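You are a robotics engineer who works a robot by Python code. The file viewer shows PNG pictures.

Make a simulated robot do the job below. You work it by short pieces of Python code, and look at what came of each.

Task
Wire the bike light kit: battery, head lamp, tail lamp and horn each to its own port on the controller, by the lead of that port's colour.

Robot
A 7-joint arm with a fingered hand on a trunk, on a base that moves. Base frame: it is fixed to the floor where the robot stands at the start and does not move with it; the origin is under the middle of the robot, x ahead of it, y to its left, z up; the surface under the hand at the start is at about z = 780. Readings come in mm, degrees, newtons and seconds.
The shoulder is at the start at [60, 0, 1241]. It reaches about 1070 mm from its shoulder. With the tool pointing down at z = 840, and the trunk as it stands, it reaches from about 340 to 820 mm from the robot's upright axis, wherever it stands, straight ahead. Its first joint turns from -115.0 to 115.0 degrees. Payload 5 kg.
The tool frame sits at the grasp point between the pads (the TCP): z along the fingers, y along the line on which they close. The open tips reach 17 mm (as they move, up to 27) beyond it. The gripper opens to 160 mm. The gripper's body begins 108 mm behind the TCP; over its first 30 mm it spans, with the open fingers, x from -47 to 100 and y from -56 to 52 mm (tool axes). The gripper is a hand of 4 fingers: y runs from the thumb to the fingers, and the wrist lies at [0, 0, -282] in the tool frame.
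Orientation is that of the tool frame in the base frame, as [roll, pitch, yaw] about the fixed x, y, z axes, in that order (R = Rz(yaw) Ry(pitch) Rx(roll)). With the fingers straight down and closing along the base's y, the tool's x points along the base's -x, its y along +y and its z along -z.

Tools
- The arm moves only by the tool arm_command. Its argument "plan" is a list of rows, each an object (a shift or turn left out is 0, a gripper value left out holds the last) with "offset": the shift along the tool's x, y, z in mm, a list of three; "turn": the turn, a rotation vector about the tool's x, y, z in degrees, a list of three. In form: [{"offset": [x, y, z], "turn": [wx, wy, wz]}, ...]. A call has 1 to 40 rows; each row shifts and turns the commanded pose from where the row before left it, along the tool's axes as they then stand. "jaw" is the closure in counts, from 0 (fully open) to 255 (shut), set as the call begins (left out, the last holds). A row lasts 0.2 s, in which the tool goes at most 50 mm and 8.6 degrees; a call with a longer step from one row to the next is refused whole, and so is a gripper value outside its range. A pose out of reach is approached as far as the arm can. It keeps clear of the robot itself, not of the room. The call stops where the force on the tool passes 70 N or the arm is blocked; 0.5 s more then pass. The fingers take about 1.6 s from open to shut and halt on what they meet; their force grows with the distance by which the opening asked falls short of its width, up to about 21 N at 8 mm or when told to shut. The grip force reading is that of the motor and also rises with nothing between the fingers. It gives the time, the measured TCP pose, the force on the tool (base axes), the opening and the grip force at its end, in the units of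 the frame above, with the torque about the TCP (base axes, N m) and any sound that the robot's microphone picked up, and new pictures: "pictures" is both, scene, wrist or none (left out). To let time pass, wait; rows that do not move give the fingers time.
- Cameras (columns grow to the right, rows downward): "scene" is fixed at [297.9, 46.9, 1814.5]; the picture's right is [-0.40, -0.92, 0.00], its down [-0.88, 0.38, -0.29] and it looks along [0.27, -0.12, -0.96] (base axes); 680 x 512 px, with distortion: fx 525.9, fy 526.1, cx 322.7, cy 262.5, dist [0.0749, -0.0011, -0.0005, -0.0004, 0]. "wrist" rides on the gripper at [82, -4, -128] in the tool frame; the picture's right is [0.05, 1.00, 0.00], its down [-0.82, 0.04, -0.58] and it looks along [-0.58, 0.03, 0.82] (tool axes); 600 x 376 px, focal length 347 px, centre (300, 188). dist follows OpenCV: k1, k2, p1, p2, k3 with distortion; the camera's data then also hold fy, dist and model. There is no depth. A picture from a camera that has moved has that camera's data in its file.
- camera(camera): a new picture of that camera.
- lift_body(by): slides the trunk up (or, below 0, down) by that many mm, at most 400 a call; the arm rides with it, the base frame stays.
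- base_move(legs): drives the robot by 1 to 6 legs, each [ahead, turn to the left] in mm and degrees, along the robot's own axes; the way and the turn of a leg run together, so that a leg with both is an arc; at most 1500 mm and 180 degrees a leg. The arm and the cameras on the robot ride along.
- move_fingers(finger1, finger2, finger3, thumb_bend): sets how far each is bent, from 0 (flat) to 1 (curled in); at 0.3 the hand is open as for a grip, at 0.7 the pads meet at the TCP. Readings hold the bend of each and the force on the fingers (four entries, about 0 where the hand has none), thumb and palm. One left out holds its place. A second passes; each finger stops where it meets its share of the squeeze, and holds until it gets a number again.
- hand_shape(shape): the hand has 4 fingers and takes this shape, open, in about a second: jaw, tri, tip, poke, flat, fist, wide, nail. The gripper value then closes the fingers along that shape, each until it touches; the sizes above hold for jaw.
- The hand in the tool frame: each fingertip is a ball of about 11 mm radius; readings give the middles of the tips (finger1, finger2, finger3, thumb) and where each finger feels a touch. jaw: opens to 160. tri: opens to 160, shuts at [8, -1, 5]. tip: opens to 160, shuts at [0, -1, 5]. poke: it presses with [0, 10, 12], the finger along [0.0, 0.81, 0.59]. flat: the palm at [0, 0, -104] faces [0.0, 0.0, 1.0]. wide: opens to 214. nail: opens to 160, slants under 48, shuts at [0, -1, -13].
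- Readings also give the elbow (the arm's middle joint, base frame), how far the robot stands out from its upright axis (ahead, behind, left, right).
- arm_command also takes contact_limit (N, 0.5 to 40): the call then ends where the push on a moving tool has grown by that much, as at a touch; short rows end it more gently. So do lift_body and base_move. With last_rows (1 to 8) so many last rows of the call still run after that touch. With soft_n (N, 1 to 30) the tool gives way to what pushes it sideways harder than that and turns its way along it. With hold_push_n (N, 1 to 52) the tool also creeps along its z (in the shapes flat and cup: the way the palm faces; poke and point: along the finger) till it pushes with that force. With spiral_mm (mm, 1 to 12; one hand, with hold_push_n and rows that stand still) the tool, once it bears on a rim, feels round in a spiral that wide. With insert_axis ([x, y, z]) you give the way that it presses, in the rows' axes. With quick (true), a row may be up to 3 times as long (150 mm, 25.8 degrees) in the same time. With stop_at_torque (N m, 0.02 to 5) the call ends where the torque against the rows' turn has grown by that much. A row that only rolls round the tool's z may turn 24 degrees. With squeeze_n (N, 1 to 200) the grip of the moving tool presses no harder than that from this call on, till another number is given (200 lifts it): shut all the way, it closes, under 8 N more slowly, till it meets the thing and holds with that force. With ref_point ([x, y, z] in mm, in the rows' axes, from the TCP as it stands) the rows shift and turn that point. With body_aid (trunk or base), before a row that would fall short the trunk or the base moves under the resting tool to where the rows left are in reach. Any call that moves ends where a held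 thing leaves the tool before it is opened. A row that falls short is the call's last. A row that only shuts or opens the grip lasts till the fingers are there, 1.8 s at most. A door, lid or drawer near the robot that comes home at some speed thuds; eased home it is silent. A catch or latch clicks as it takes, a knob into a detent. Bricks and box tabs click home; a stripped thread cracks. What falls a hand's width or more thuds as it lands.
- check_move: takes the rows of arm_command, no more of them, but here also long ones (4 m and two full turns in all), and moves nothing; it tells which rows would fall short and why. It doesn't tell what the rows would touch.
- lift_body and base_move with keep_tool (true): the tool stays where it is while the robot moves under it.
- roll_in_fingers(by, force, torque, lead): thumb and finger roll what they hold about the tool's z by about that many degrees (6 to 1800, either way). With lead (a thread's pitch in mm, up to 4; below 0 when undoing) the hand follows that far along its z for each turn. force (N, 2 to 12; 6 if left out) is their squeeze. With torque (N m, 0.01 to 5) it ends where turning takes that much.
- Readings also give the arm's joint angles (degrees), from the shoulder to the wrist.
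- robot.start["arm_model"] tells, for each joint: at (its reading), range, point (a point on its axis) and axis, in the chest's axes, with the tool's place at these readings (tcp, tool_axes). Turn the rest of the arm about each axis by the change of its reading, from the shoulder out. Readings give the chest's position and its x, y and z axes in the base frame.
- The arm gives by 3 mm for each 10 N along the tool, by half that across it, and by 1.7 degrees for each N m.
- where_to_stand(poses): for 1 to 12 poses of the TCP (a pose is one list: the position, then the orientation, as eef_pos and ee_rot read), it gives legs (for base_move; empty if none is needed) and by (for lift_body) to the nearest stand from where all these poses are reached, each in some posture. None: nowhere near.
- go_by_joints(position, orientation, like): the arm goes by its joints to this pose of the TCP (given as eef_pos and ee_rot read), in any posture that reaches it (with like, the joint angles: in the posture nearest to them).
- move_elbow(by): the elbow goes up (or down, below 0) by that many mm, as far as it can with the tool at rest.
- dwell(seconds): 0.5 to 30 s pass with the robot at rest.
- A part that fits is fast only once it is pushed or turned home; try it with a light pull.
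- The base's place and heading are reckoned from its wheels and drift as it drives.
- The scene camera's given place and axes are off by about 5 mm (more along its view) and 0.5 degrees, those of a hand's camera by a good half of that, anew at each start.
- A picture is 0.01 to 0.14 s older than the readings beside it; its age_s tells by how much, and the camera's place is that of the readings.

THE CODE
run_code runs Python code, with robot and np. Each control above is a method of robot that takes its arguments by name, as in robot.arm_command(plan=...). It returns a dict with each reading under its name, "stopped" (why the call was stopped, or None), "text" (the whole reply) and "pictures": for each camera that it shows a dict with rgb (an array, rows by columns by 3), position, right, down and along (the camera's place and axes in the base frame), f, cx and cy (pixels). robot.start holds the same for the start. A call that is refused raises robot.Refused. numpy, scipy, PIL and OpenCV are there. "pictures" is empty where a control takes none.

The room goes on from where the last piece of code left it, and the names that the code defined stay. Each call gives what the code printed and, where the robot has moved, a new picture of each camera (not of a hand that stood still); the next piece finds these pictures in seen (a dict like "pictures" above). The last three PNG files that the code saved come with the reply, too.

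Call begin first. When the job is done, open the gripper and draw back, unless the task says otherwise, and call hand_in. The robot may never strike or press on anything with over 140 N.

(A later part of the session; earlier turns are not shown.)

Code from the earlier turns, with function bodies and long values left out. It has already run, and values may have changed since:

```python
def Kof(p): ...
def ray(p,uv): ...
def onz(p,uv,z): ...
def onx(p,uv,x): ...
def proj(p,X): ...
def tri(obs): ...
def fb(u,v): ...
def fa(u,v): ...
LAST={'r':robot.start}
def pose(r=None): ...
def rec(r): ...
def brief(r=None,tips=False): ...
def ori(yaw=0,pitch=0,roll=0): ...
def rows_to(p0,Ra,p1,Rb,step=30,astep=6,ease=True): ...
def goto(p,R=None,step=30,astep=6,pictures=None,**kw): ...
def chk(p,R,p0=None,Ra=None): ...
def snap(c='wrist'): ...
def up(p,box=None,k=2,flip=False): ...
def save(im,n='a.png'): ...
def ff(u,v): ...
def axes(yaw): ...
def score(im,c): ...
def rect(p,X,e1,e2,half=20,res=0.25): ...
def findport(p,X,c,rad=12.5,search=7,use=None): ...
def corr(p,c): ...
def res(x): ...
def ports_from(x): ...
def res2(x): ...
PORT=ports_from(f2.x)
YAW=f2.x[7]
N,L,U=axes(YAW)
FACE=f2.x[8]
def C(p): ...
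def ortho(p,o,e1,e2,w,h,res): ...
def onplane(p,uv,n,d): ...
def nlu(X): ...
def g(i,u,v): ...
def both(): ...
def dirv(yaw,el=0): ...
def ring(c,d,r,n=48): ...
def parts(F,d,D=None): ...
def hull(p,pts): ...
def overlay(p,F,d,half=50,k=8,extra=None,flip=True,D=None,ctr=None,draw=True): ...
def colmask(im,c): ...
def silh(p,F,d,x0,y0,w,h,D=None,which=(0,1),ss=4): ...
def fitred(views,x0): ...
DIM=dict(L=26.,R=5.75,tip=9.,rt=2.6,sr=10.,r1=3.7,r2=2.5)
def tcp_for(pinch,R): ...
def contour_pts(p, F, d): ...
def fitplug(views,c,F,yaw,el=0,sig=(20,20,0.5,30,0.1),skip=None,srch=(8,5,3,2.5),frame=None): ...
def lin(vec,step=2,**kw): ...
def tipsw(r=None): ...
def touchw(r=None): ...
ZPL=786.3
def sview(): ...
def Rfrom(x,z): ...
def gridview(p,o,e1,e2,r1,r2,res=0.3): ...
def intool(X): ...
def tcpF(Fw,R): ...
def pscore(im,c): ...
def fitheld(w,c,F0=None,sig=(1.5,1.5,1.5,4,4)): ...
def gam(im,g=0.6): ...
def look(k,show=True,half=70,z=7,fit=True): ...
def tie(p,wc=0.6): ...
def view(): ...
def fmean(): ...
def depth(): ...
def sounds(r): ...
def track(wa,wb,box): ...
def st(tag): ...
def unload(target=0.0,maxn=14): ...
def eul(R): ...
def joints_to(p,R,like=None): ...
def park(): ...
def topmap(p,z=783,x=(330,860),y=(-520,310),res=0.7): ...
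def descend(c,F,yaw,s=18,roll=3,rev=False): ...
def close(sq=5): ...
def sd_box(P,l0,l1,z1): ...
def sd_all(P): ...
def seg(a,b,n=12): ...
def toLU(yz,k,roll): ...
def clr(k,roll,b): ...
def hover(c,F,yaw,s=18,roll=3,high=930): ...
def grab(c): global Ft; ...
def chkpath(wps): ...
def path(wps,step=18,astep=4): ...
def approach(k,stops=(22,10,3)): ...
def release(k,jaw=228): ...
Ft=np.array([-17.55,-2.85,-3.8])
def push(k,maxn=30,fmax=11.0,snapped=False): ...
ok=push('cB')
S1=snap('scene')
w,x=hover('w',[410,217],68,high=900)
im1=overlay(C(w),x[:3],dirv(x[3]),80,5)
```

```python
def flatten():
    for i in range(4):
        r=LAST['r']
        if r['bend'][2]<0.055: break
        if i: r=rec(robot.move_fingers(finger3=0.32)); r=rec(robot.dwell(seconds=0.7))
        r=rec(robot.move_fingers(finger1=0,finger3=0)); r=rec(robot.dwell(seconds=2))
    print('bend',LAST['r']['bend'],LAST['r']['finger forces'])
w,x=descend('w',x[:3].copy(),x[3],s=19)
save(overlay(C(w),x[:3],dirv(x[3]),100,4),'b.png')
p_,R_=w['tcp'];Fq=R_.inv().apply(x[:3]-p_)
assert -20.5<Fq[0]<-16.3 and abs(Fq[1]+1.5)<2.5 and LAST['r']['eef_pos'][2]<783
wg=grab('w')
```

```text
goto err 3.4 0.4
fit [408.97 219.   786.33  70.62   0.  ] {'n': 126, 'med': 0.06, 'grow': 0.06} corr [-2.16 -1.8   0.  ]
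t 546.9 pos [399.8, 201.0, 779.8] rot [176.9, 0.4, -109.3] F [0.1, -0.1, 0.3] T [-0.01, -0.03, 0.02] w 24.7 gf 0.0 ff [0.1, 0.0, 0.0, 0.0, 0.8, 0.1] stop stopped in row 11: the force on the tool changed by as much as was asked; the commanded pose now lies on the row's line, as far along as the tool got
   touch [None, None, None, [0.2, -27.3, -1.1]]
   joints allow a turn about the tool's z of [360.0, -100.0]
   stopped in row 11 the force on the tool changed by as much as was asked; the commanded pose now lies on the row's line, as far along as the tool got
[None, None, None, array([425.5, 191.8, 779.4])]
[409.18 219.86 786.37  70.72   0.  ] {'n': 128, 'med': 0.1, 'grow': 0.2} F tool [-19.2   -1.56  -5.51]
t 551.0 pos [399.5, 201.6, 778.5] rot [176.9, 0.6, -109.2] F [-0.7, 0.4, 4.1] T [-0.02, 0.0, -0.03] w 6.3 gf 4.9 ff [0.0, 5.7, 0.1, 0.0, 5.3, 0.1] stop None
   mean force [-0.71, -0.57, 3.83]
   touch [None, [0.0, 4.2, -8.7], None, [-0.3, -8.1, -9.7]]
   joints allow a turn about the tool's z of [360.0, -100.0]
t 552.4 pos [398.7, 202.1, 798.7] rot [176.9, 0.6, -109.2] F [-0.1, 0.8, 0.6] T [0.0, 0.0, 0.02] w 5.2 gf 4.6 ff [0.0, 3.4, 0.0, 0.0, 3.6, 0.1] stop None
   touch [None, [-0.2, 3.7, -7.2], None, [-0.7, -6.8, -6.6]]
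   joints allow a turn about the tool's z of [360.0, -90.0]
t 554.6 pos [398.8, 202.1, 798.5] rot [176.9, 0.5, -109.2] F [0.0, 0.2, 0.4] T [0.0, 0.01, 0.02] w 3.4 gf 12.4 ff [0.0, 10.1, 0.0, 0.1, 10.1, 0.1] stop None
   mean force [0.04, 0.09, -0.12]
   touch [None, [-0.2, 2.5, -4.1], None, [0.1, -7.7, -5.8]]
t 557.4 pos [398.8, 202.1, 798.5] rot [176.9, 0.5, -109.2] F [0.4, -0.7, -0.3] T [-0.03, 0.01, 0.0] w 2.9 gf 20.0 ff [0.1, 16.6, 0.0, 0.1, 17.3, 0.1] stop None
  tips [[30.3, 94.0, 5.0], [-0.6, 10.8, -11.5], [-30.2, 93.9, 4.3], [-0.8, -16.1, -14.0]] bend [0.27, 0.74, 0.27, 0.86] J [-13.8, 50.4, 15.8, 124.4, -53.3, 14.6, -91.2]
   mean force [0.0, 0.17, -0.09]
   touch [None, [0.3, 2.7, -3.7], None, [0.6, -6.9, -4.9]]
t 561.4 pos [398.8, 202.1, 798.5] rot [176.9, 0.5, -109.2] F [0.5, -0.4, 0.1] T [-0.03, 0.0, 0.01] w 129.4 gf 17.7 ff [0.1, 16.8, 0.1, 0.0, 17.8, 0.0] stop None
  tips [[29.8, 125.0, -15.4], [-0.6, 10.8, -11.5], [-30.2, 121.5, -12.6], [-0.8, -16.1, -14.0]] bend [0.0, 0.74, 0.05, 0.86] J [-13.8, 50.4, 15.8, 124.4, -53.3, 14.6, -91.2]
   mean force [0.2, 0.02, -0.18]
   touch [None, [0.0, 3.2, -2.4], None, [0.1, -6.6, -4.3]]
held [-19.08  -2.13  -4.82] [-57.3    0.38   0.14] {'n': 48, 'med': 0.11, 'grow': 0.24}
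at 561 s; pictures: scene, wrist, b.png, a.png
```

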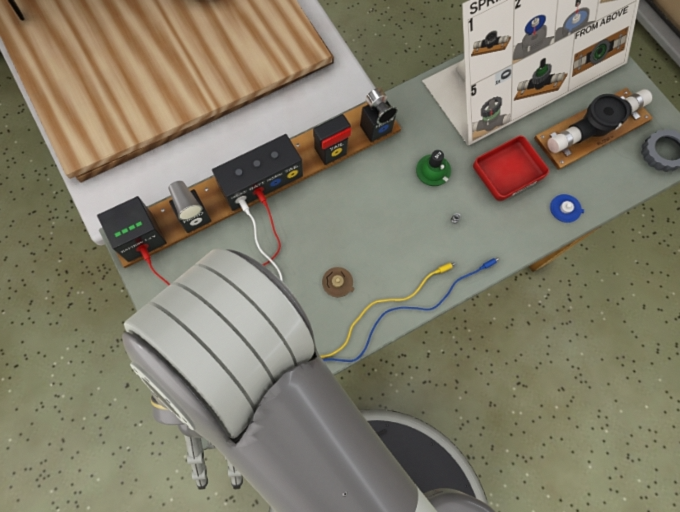

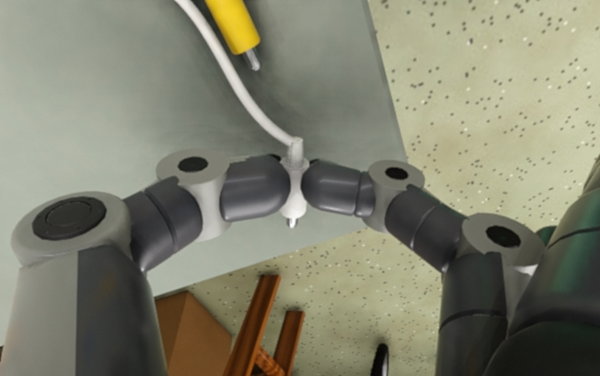

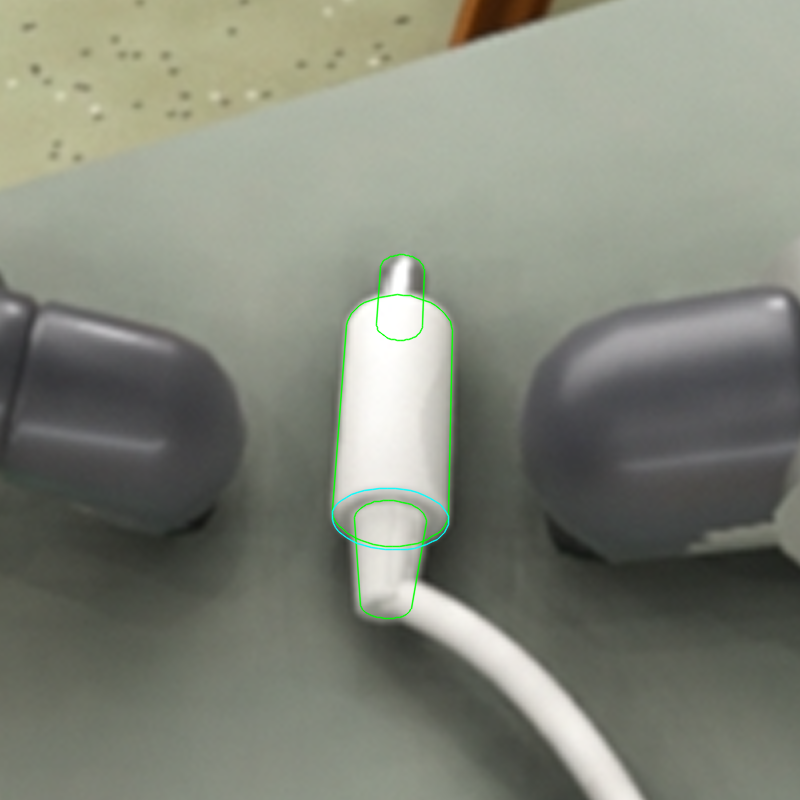

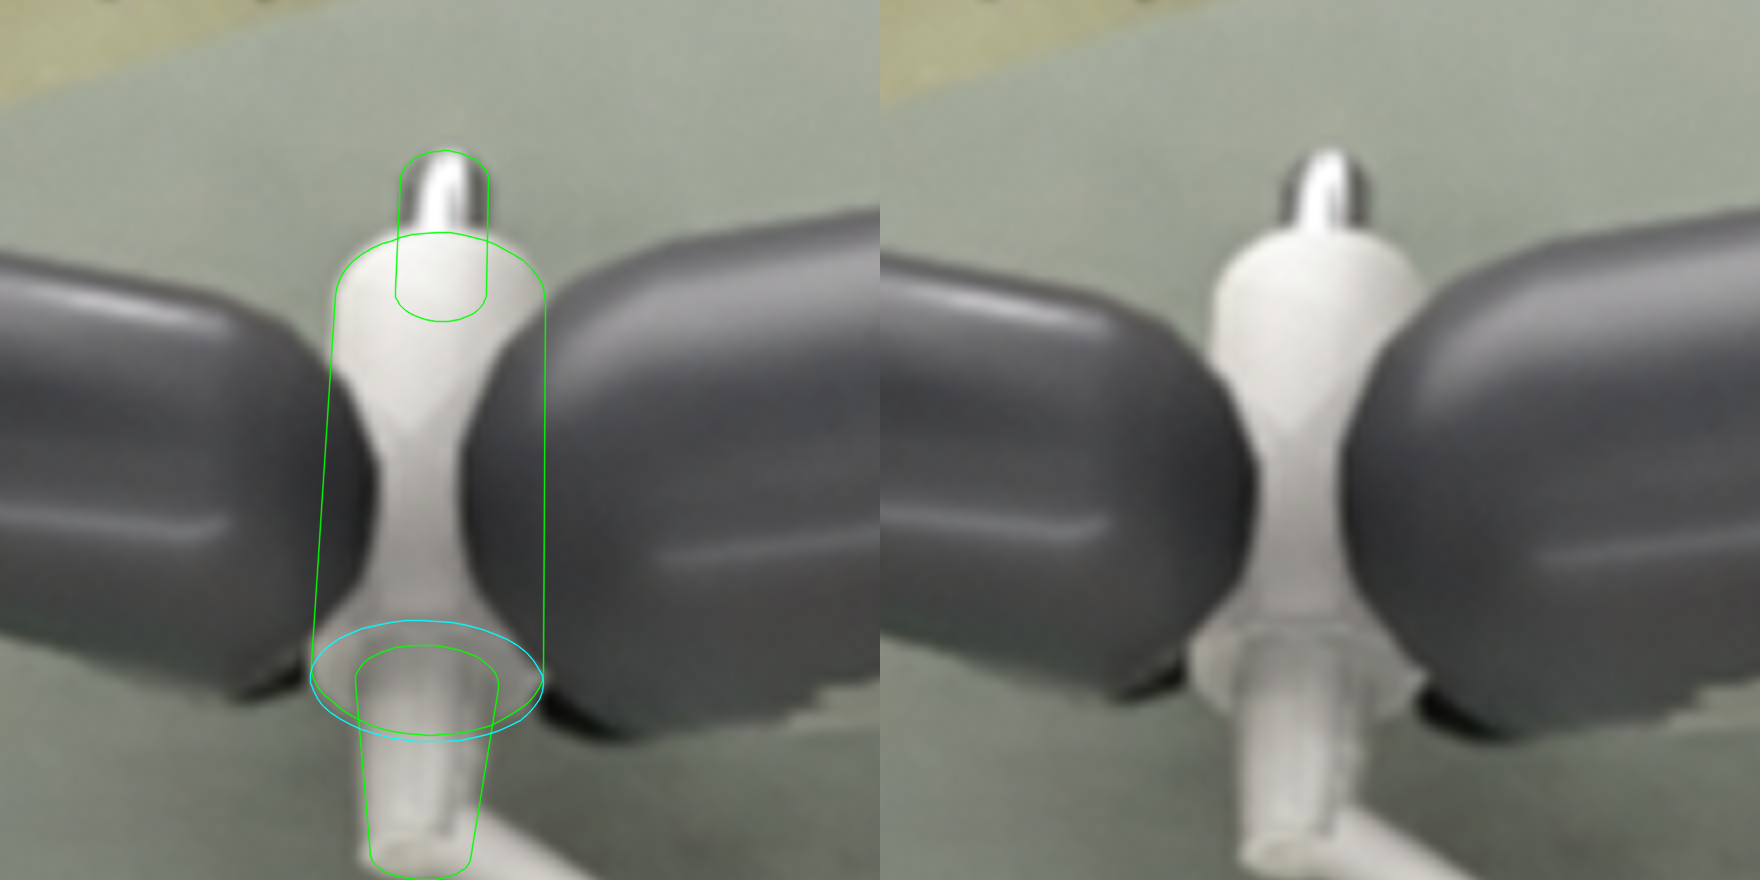

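```python
flatten()
Ri=ori(YAW,0,33)
W=[([430,208,850],ori(62,0,3)),([560,205,885],ori(25,0,12)),([645,140,865],ori(6,0,30)),(tcpF(PORT['head']-N*50,Ri),Ri)]
print(chkpath(W+[(tcpF(PORT['head'],Ri),Ri)]))
r=path(W,step=14,astep=3); r=rec(robot.dwell(seconds=0.5)); brief(r,True)
w,e=look('head',half=90,z=5)
```

```text
bend [0.0, 0.74, 0.05, 0.86] [0.1, 16.8, 0.1, 0.0, 17.8, 0.0]
every row is in reach
t 569.0 pos [686.0, 114.7, 829.1] rot [147.6, 0.1, -174.8] F [-0.4, 0.0, 0.1] T [-0.01, 0.0, -0.03] w 129.4 gf 18.3 ff [0.0, 17.6, 0.0, 0.0, 19.0, 0.1] stop None
  tips [[29.8, 125.0, -15.4], [-0.6, 10.8, -11.5], [-30.2, 121.5, -12.6], [-0.8, -16.1, -14.0]] bend [0.0, 0.74, 0.05, 0.86] J [27.1, 75.0, 39.1, 76.1, -23.2, 51.4, -112.9]
   mean force [-0.15, 0.05, 0.01]
   touch [None, [-0.3, 3.7, -3.0], None, [0.6, -6.7, -4.8]]
held [-19.14  -2.21  -5.01] [-1.    0.   -0.01] {'n': 45, 'med': 0.18, 'grow': 0.22}
port rad 12.89 inl 1.0 port-nominal [ 0.   -0.59 -0.77] port - pin tip (N,L,U) [40.77 -0.31 -3.19]
at 569 s; pictures: scene, wrist, a.png
```

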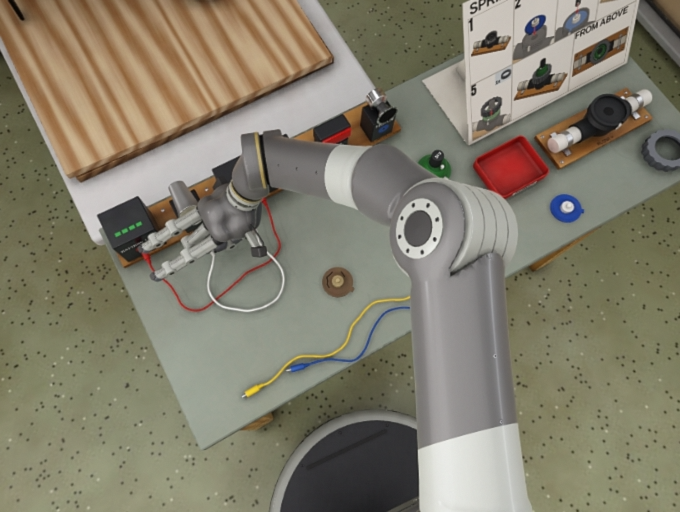

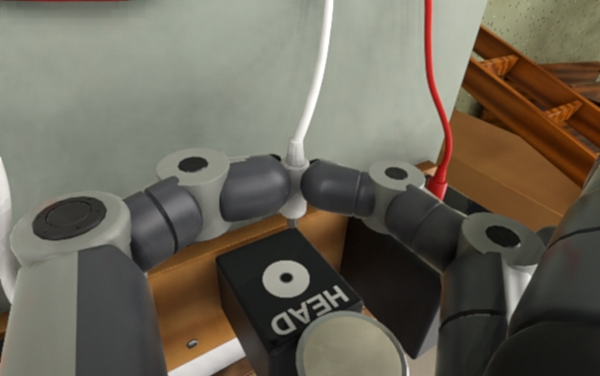

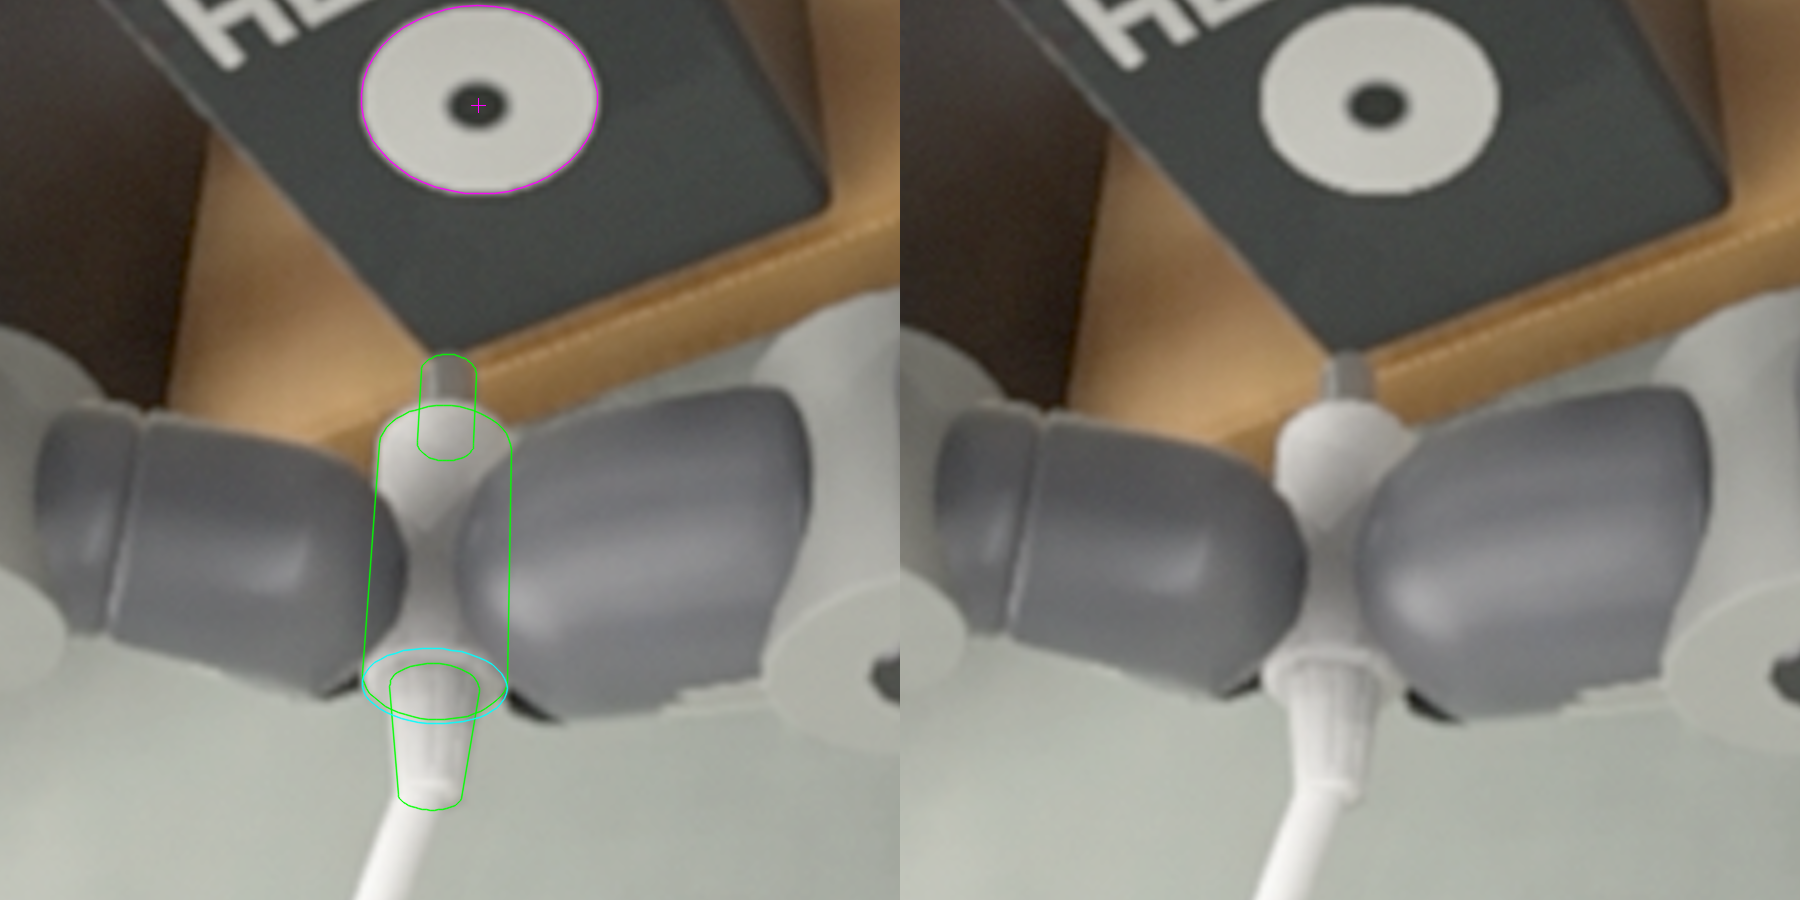

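```python
w,e=approach('head')
```

```text
port rad 12.89 inl 1.0 port-nominal [ 0.   -0.6  -0.77] port - pin tip (N,L,U) [40.77 -0.31 -3.19]
port rad 12.85 inl 1.0 port-nominal [ 0.   -0.42 -0.65] port - pin tip (N,L,U) [21.81  0.14  1.03]
port rad 12.85 inl 0.94 port-nominal [ 0.   -0.35 -0.44] port - pin tip (N,L,U) [10.28 -0.14  0.13]
port rad 12.74 inl 0.85 port-nominal [ 0.   -0.65 -0.17] port - pin tip (N,L,U) [ 1.81 -0.28 -0.25]
t 575.7 pos [723.7, 118.7, 825.6] rot [147.6, 0.1, -174.8] F [-0.4, 0.2, -0.8] T [0.01, 0.02, 0.03] w 129.4 gf 18.9 ff [0.1, 17.7, 0.0, 0.1, 19.1, 0.0] stop None
  tips [[29.8, 125.0, -15.4], [-0.6, 10.8, -11.5], [-30.2, 121.5, -12.6], [-0.8, -16.1, -14.0]] bend [0.0, 0.74, 0.05, 0.86] J [23.2, 78.8, 38.6, 65.0, -24.5, 58.2, -115.3]
   mean force [0.02, 0.25, -0.14]
   touch [None, [-0.2, 2.8, -3.2], None, [-0.2, -7.2, -4.8]]
held [-19.05  -2.03  -4.86] [-1.    0.01 -0.  ] {'n': 34, 'med': 0.11, 'grow': 0.07}
port rad 12.74 inl 0.85 port-nominal [ 0.   -0.65 -0.18] port - pin tip (N,L,U) [ 1.81 -0.28 -0.25]
at 576 s; pictures: scene, wrist, a.png
```

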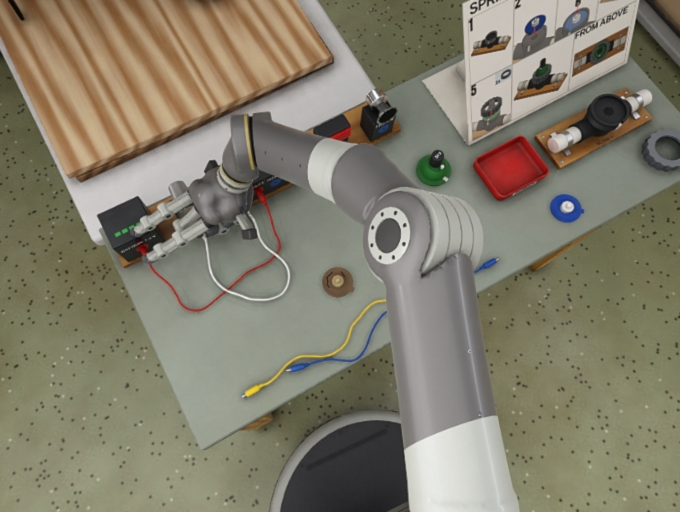

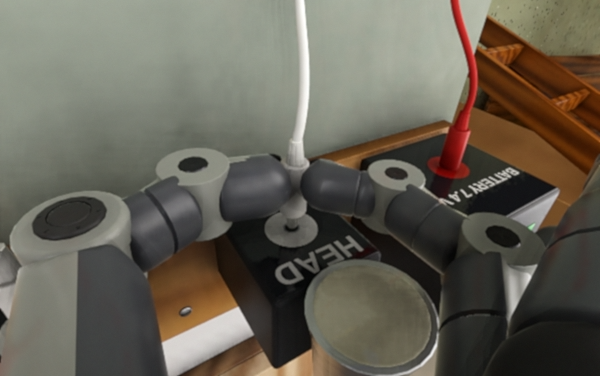

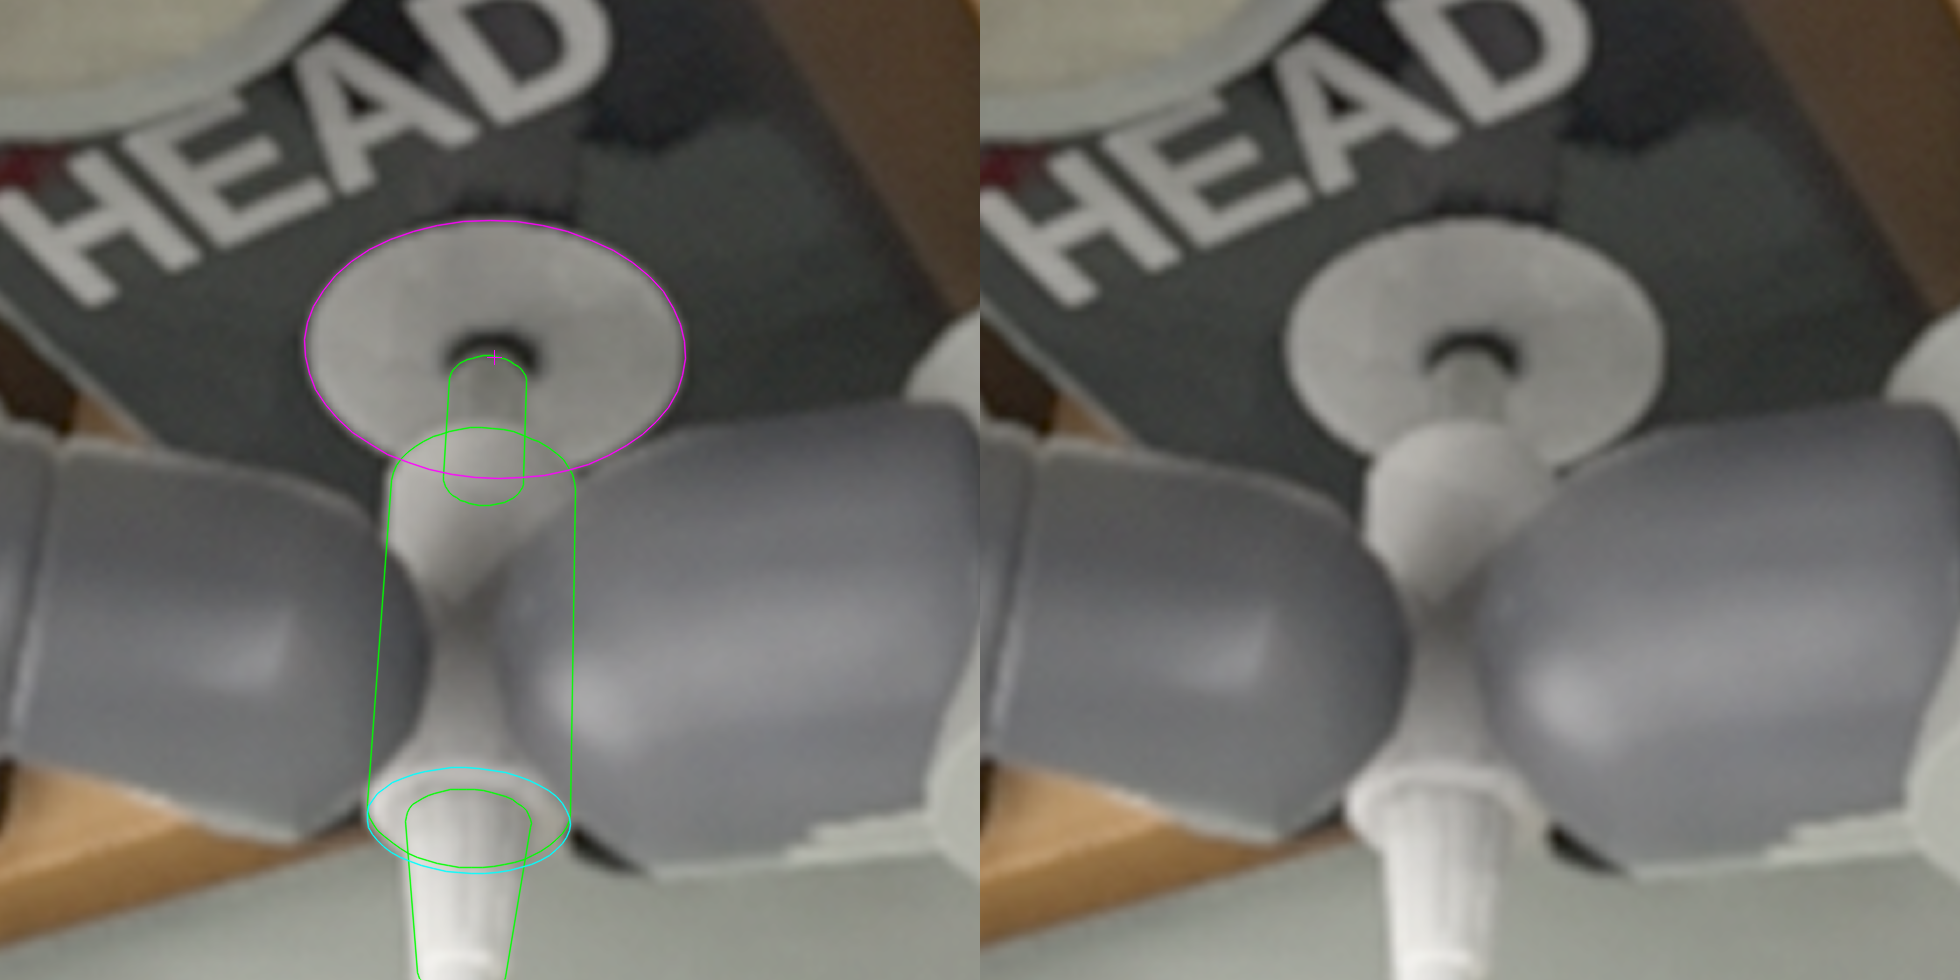

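```python
ok=push('head');print(ok)
w,e=look('head',fit=False)
```

```text
0 depth -1.0 F [0.05 0.28 0.07] ff [0.0, 17.6, 0.1, 0.0, 19.1, 0.0] slip px [0. 0.] 
1 depth -1.1 F [-0.17  0.31 -0.19] ff [0.1, 18.7, 0.1, 0.1, 19.7, 0.0] slip px [0. 0.] 
2 depth 0.2 F [-0.52  0.54 -1.05] ff [0.0, 18.5, 0.0, 0.0, 19.3, 0.1] slip px [-0.2  0. ] 
3 depth 0.6 F [-1.53  1.18  0.15] ff [0.1, 18.8, 0.1, 0.0, 18.8, 0.0] slip px [-0.2 -0.2] 
4 depth 0.4 F [-1.23  0.78  0.08] ff [0.1, 18.6, 0.1, 0.0, 19.0, 0.0] slip px [ 0.  -0.2] 
5 depth 0.5 F [-2.7  -0.61  0.41] ff [0.0, 18.7, 0.1, 0.0, 19.2, 0.0] slip px [ 0.  -0.2] 
6 depth 0.9 F [-4.64 -0.67  0.83] ff [0.1, 18.4, 0.0, 0.0, 19.8, 0.0] slip px [-0.2 -0.4] 
7 depth 3.4 F [-4.87 -0.21  0.58] ff [0.0, 18.6, 0.1, 0.1, 19.5, 0.0] slip px [-0.2 -0.4] 
8 depth 3.8 F [-6.61 -0.44  1.05] ff [0.1, 18.5, 0.0, 0.0, 19.2, 0.0] slip px [-0.2 -0.6] 
9 depth 3.4 F [-6.16  0.18 -1.27] ff [0.0, 18.2, 0.1, 0.0, 20.7, 0.0] slip px [-0.2 -0.4] 
10 depth 3.6 F [-9.01 -1.32  0.72] ff [0.1, 18.6, 0.0, 0.1, 20.4, 0.0] slip px [-0.2 -0.8] 
11 depth 3.5 F [-7.93 -0.77 -0.42] ff [0.0, 18.6, 0.0, 0.0, 20.3, 0.0] slip px [-0.2 -0.6] 
12 depth 4.5 F [-9.98  0.55  0.5 ] ff [0.0, 18.9, 0.0, 0.0, 19.0, 0.0] slip px [ 0.  -0.8] 
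13 depth 4.6 F [-9.63  0.21  0.62] ff [0.1, 18.9, 0.0, 0.1, 19.0, 0.1] slip px [ 0.  -0.8] 
14 depth 7.9 F [-7.71  1.31 -0.7 ] ff [0.0, 19.1, 0.0, 0.0, 19.0, 0.1] slip px [ 0. -1.] {'heard': 'snap'}
15 depth 8.2 F [-7.96  0.68  0.51] ff [0.0, 19.1, 0.1, 0.0, 18.9, 0.0] slip px [ 0.  -1.2] 
16 depth 9.7 F [-9.45 -0.47  1.17] ff [0.0, 18.8, 0.0, 0.0, 19.5, 0.1] slip px [ 0.  -1.2] 
17 depth 9.9 F [-11.82  -0.79   0.03] ff [0.0, 18.6, 0.1, 0.1, 19.9, 0.0] slip px [ 0.  -1.2] 
True
port rad 12.36 inl 0.51 port-nominal [ 0.   -0.65  1.2 ] port - pin tip (N,L,U) [-9.94 -0.84  1.37]
at 597 s; pictures: scene, wrist, a.png
```

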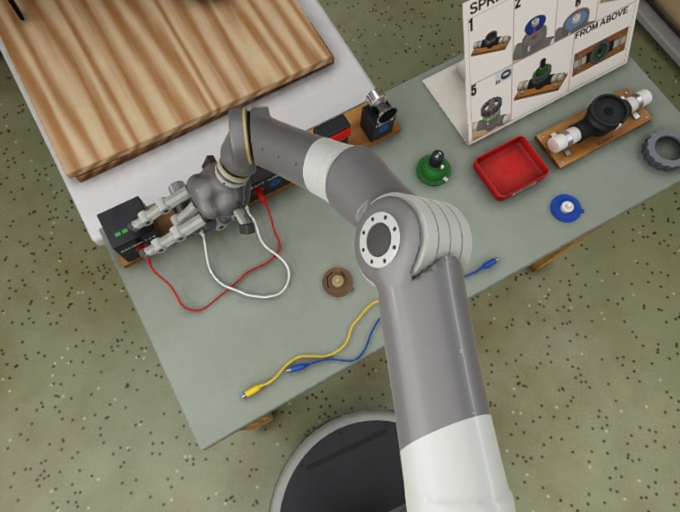

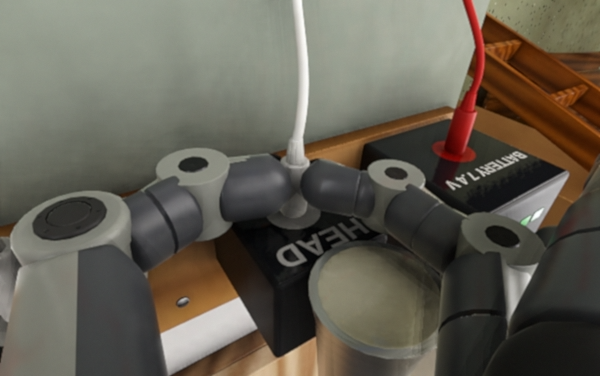

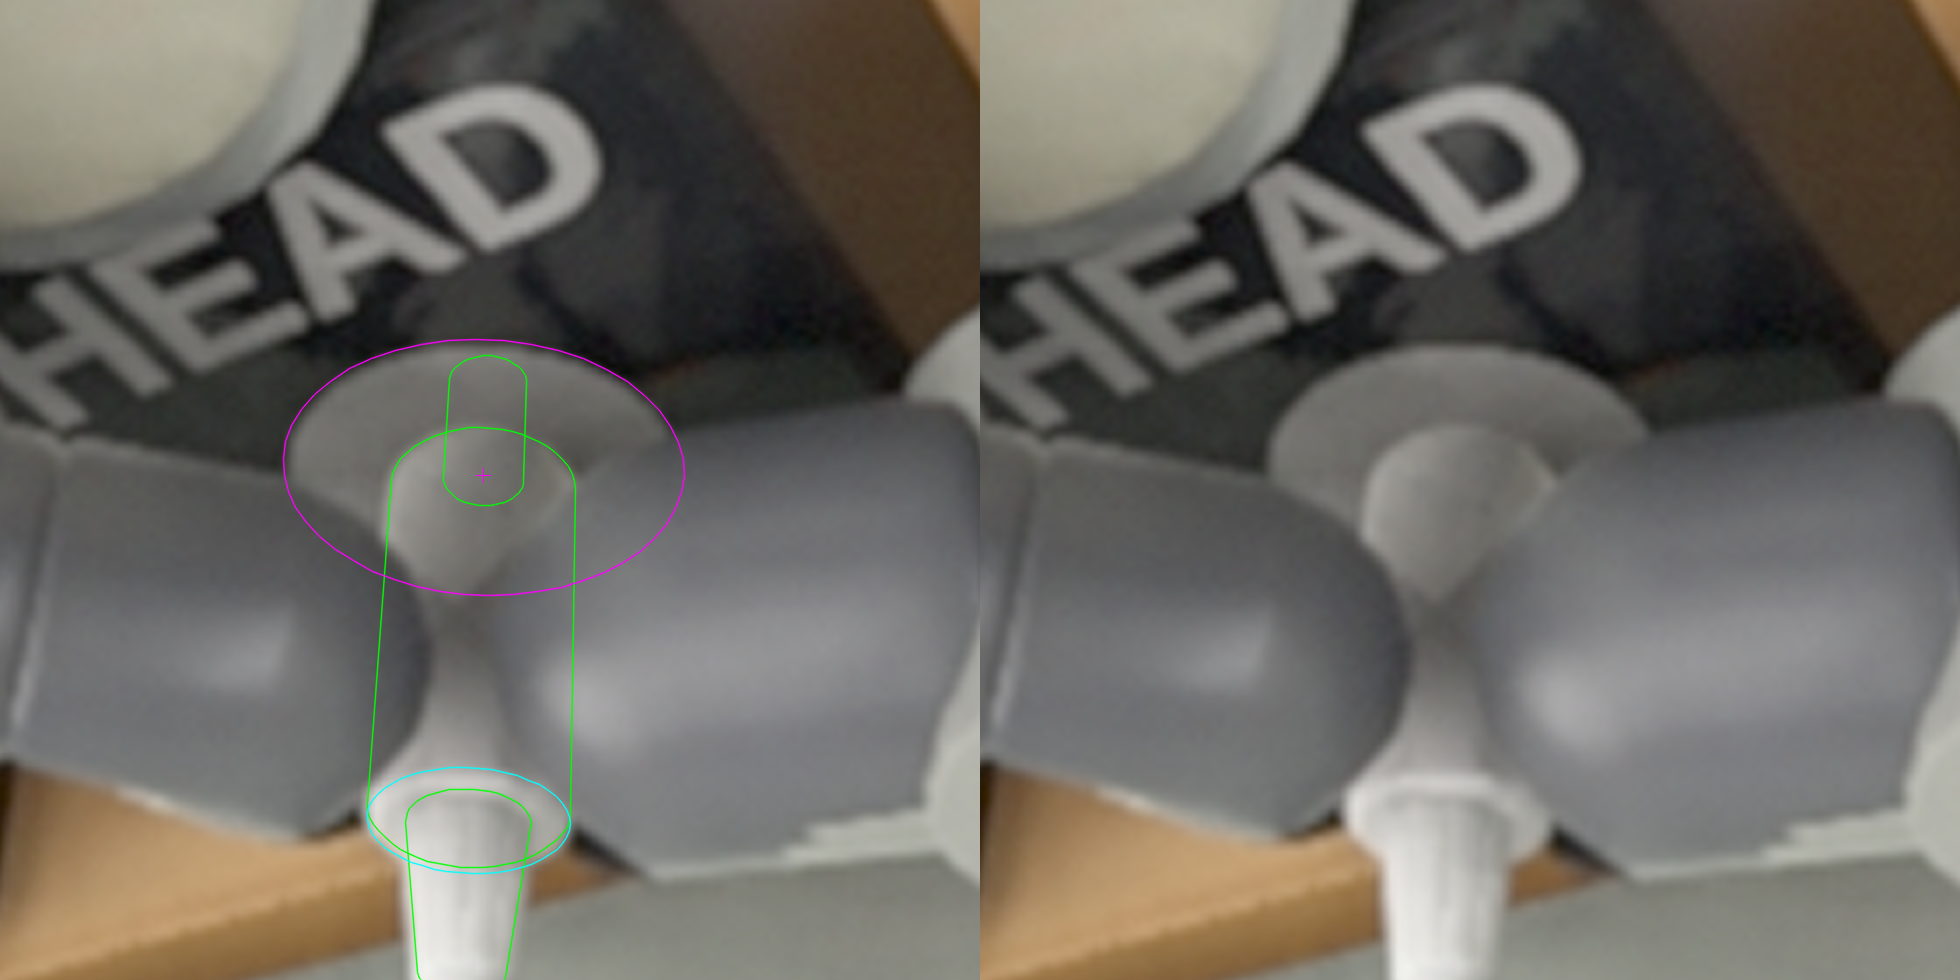

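```python
def release(k,jaw=228,pre=12,lift=10):
    unload(2.5); print('pull',fmean())
    r=rec(robot.arm_command(plan=[{}]*5,jaw=jaw)); brief(r,True)
    p_,R_=pose();zt=R_.apply([0,0,-1])
    for v,s_ in ((-N*pre,2),(-N*6+zt*lift,2.5),(-N*20+U*14,4)):
        r=lin(v,s_,contact_limit=3); print(r['stopped'],r['finger forces'])
        if r['stopped']: raise RuntimeError('touch')
    r=lin(-N*20+U*25,10)
    r=rec(robot.arm_command(plan=[{}]*2,jaw=212))
    w=view();ww=dict(C(w));ww['rgb']=gam(w['rgb'])
    save(np.hstack([overlay(ww,PORT[k],N,60,7,extra=[ring(PORT[k],N,12.9)]),overlay(ww,PORT[k],N,60,7,draw=False)]))
release('head')
r=path([([620,60,960],ori(5,0,10)),([520,20,980],ori(50,0,3))],step=25,astep=6)
```

```text
unload [-8.53 -0.13 -0.13] {}
  unload [-6.65  0.25  0.96] {}
  unload [-3.26  0.98  0.53] {}
  unload [-0.79  0.45 -2.23] {}
  unload [ 1.56 -1.05 -1.04] {}
  unload [ 4.15 -0.11 -0.64] {}
pull [ 3.75  0.15 -0.77]
t 606.0 pos [733.0, 119.6, 824.1] rot [147.2, 0.2, -175.0] F [-1.5, 2.0, -0.2] T [-0.04, 0.0, -0.08] w 17.1 gf 0.1 ff [0.0, 0.1, 0.1, 0.0, 2.6, 0.0] stop None
  tips [[29.8, 125.0, -15.4], [-0.6, 18.5, -10.9], [-30.0, 125.1, -15.0], [-0.4, -22.6, -13.1]] bend [0.01, 0.71, 0.01, 0.56] J [22.2, 80.2, 38.7, 61.9, -24.6, 60.0, -116.3]
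   mean force [0.41, 1.61, 0.4]
   touch [None, None, None, [-0.2, -81.8, -60.7]]
   joints allow a turn about the tool's z of [330.0, -60.0]
None [0.0, 0.1, 0.1, 0.0, 0.0, 0.0]
None [0.1, 0.0, 0.1, 0.0, 0.0, 0.0]
None [0.0, 0.1, 0.1, 0.0, 0.0, 0.0]
at 616 s; pictures: scene, wrist, a.png
```

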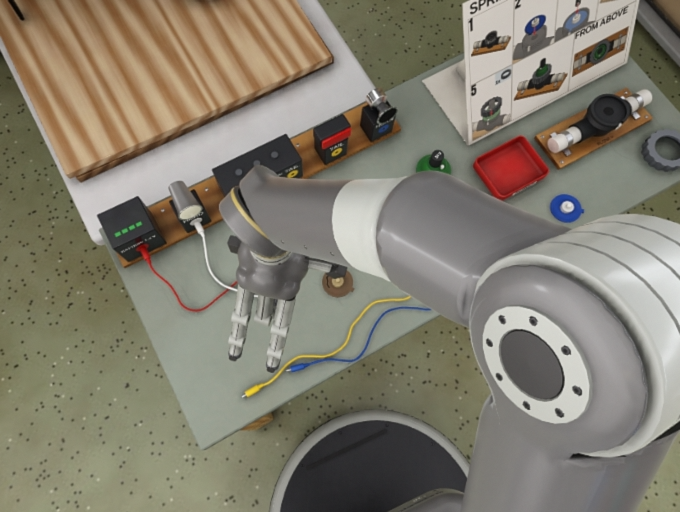

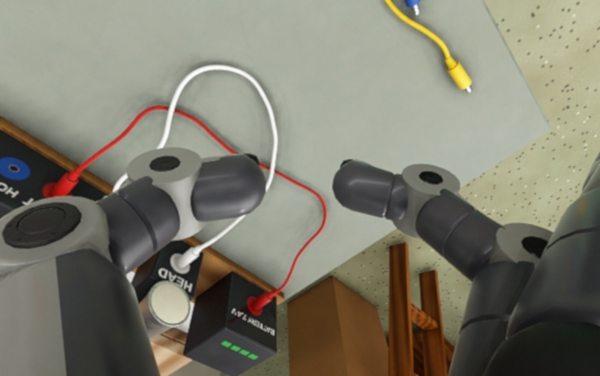

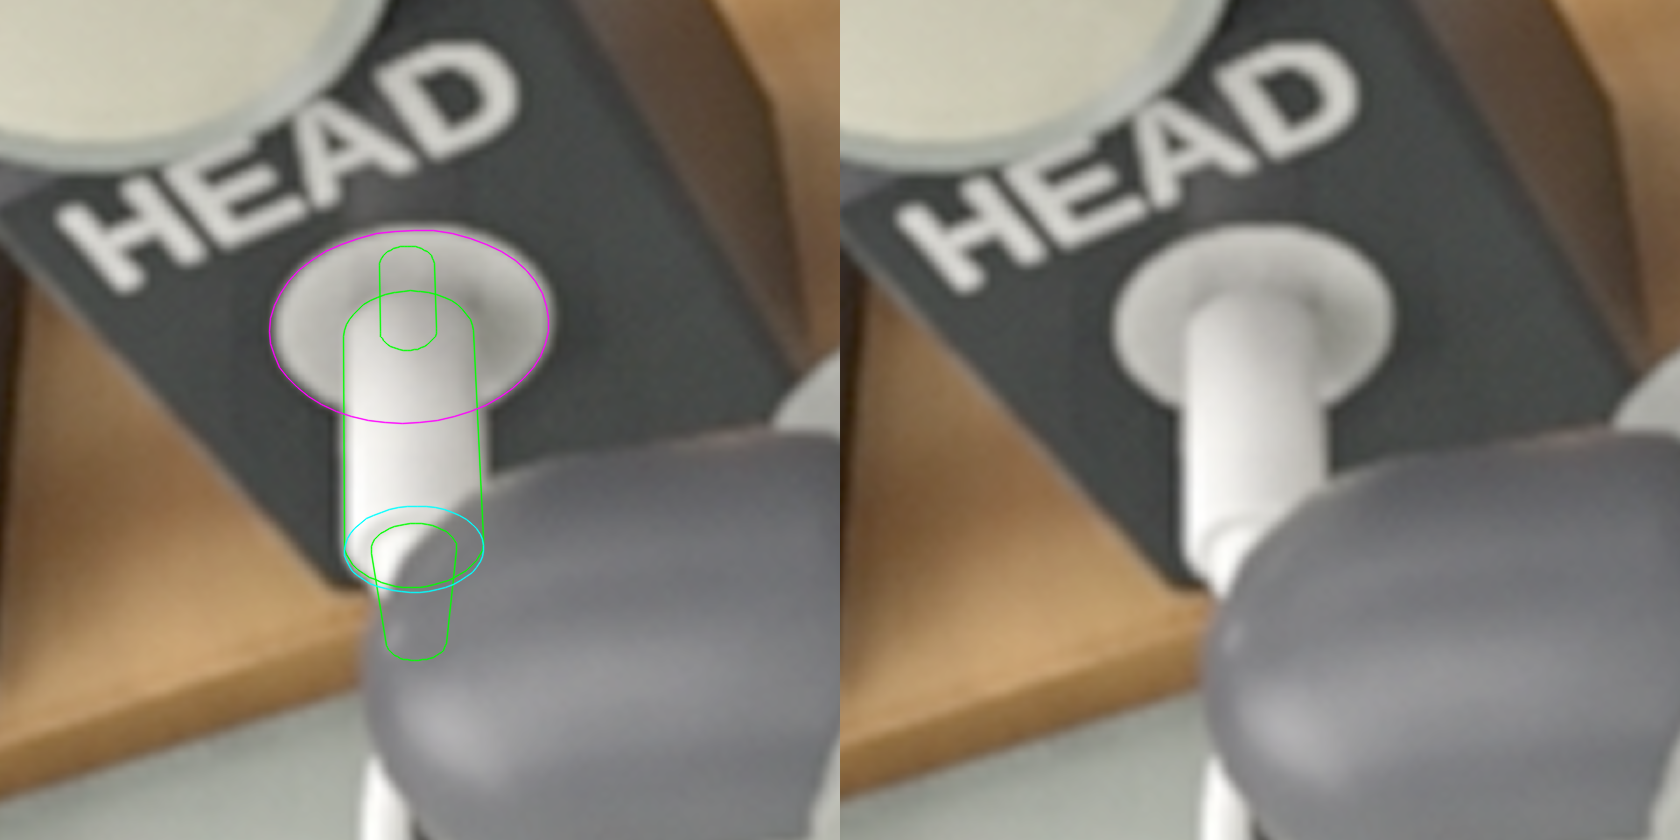

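```python
r=path([([440,130,950],ori(90,0,3))],step=25,astep=6)
w,x=hover('y',[405,156],96,s=14,high=900)
save(overlay(C(w),x[:3],dirv(x[3]),80,5),'b.png')
assert np.linalg.norm(x[:2]-[405,156])<10
w,x=descend('y',x[:3].copy(),x[3],s=14)
r=close(); r=lin([0,0,22],5); r=rec(robot.arm_command(plan=[{}]*5,squeeze_n=10)); brief(r,True)
save(up(view(),(230,110,370,250),5,True))
```

```text
every row is in reach
t 621.3 pos [402.0, 142.9, 821.6] rot [176.9, 0.1, -84.4] F [0.6, -0.2, -0.6] T [0.0, 0.0, 0.03] w 25.7 gf 0.0 ff [0.0, 0.1, 0.0, 0.0, 0.1, 0.0] stop None
  tips [[29.8, 125.0, -15.4], [0.4, 23.8, -10.8], [-30.0, 125.1, -15.0], [-0.2, -26.3, -14.2]] bend [0.01, 0.68, 0.01, 0.54] J [1.7, 48.2, 24.4, 128.8, -69.5, 22.3, -112.7]
   joints allow a turn about the tool's z of [360.0, -60.0]
[404.22 151.2  786.29  96.16  -0.  ] {'n': 126, 'med': 0.12, 'grow': 0.0}
fit [404.19 151.32 786.28  97.    -0.  ] {'n': 139, 'med': 0.28, 'grow': 0.1} corr [-0.94  0.94  0.  ]
t 626.4 pos [403.6, 137.7, 779.2] rot [177.3, -0.5, -83.7] F [-0.2, 0.6, 2.6] T [0.01, -0.09, 0.04] w 26.0 gf 0.1 ff [0.0, 0.1, 0.1, 0.0, 2.0, 0.0] stop stopped in row 13: the force on the tool changed by as much as was asked; the commanded pose now lies on the row's line, as far along as the tool got
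   touch [None, None, None, [0.5, -26.4, -2.3]]
   joints allow a turn about the tool's z of [360.0, -70.0]
   stopped in row 13 the force on the tool changed by as much as was asked; the commanded pose now lies on the row's line, as far along as the tool got
[None, None, None, array([430. , 140.1, 780.3])]
[404.53 151.42 786.27  96.41  -0.  ] {'n': 146, 'med': 0.33, 'grow': 0.33} F tool [-14.32  -1.31  -5.86]
t 630.1 pos [404.1, 138.0, 779.4] rot [177.3, -0.5, -83.7] F [0.3, 0.3, 4.4] T [0.02, -0.03, -0.02] w 5.4 gf 5.2 ff [0.1, 5.1, 0.0, 0.0, 6.0, 0.0] stop None
   mean force [0.45, -0.17, 3.97]
   touch [None, [0.2, 2.7, -10.2], None, [0.4, -9.3, -8.7]]
   joints allow a turn about the tool's z of [360.0, -70.0]
t 632.5 pos [403.6, 137.2, 798.5] rot [177.3, -0.5, -83.7] F [0.6, -0.7, 0.2] T [-0.01, -0.03, 0.0] w 2.7 gf 9.9 ff [0.0, 7.9, 0.1, 0.1, 7.9, 0.0] stop None
  tips [[30.8, 95.1, 3.8], [0.2, 9.9, -12.5], [-30.2, 94.9, 4.5], [0.3, -17.4, -13.5]] bend [0.27, 0.74, 0.27, 0.59] J [-2.0, 50.7, 19.9, 127.6, -73.0, 19.1, -108.0]
   mean force [-0.39, 0.17, -0.23]
   touch [None, [1.9, 2.0, -3.7], None, [1.2, -7.6, -4.6]]
   joints allow a turn about the tool's z of [360.0, -60.0]
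at 633 s; pictures: scene, wrist, b.png, a.png
```

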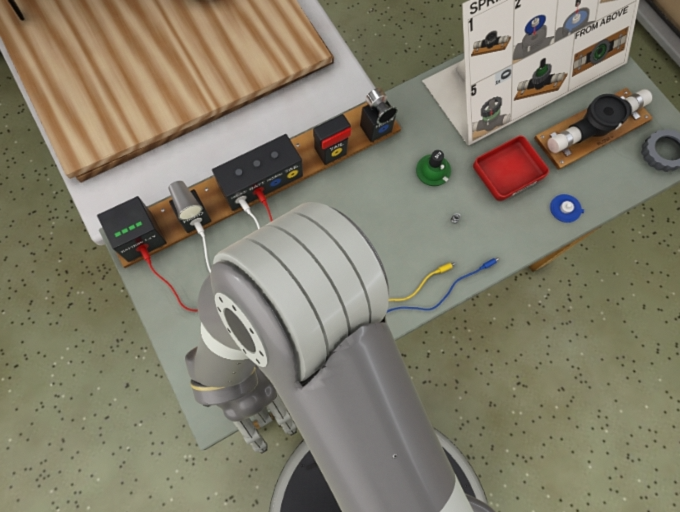

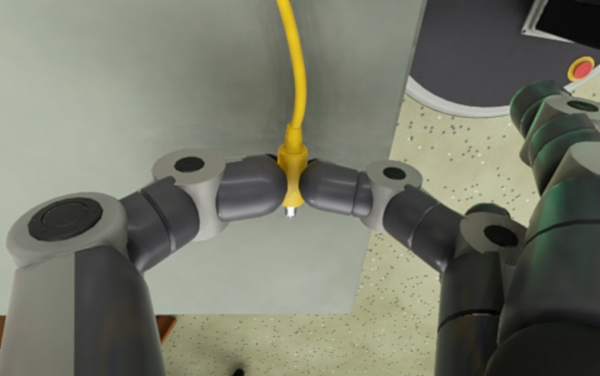

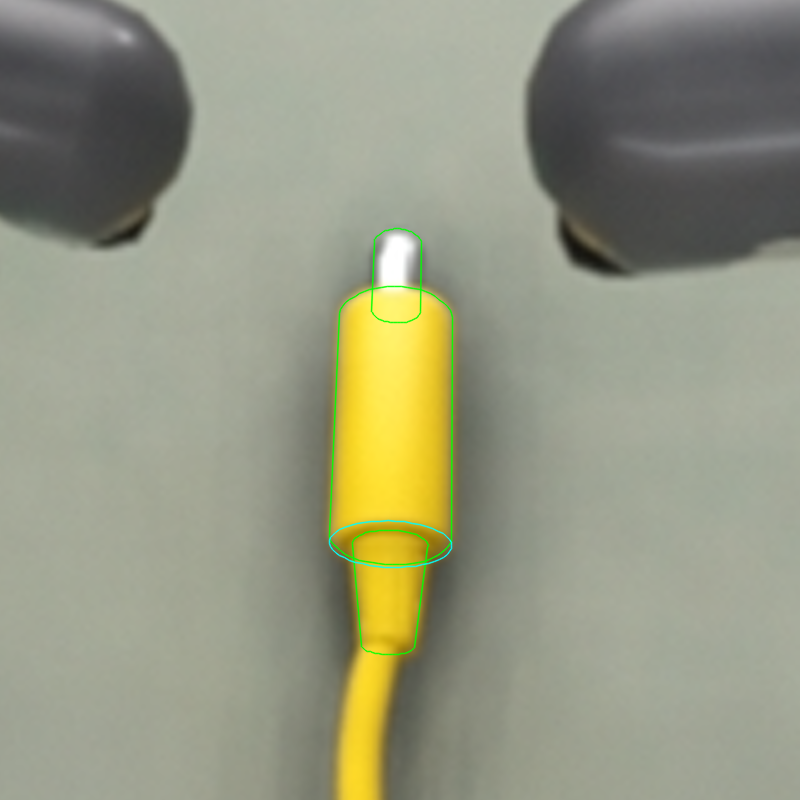

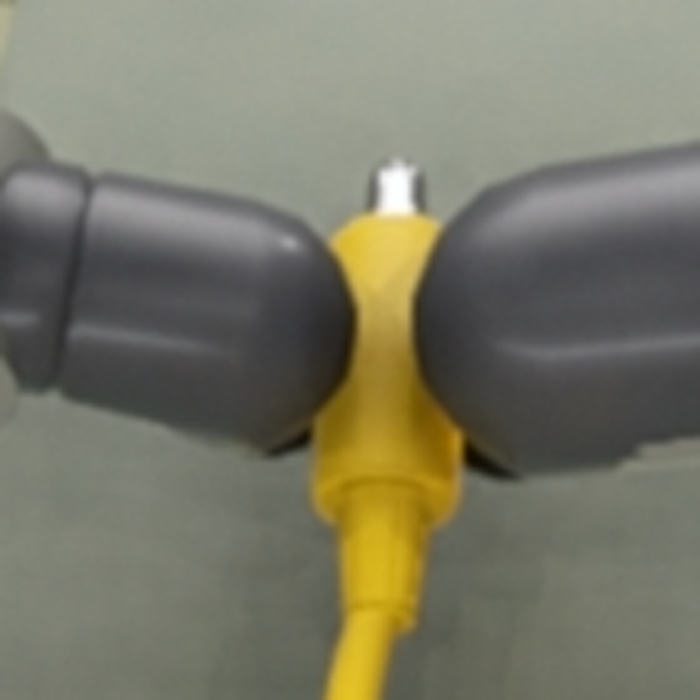

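```python
r=rec(robot.move_fingers(finger1=0,finger3=0))
r=path([([440,135,815],ori(92,0,5)),([500,165,815],ori(85,0,6)),([515,222,806],ori(86,0,6))],step=9,astep=2)
r=lin([0,0,-28],1.5,contact_limit=2); brief(r); print(touchw())
r=rec(robot.arm_command(plan=[{}]*5,jaw=212)); brief(r)
r=lin([0,0,50],10)
w=view();x,info=fitplug([C(w)],'y',[516,236,ZPL],86);print(x,info); YELL=x.copy()
r=path([([500,180,1000],ori(50,0,0))],step=30,astep=7)
r=park()
S1=snap('scene');save(topmap(S1),'b.png')
```

```text
t 642.7 pos [515.6, 223.0, 782.2] rot [174.0, 0.6, -93.9] F [-0.6, 0.5, 1.0] T [-0.02, -0.01, -0.02] w 118.1 gf 10.6 ff [0.0, 10.3, 0.1, 0.1, 10.4, 0.0] stop stopped in row 19: the force on the tool changed by as much as was asked; the commanded pose now lies on the row's line, as far along as the tool got
   touch [None, [-1.0, 1.5, -2.9], None, [-0.6, -8.1, -5.8]]
   joints allow a turn about the tool's z of [360.0, -50.0]
   stopped in row 19 the force on the tool changed by as much as was asked; the commanded pose now lies on the row's line, as far along as the tool got
[None, array([514.5, 224. , 785.3]), None, array([524.3, 223. , 787.1])]
t 644.9 pos [515.7, 223.1, 782.0] rot [174.0, 0.6, -93.9] F [-0.1, 0.3, -0.4] T [0.03, -0.04, 0.02] w 26.5 gf 0.1 ff [0.1, 0.1, 0.0, 0.1, 0.0, 0.0] stop None
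   mean force [0.08, -0.1, 0.49]
   joints allow a turn about the tool's z of [360.0, -50.0]
[520.6  236.39 786.29  86.17  -0.  ] {'n': 119, 'med': 0.11, 'grow': -0.11}
at 655 s; pictures: scene, wrist, b.png
```

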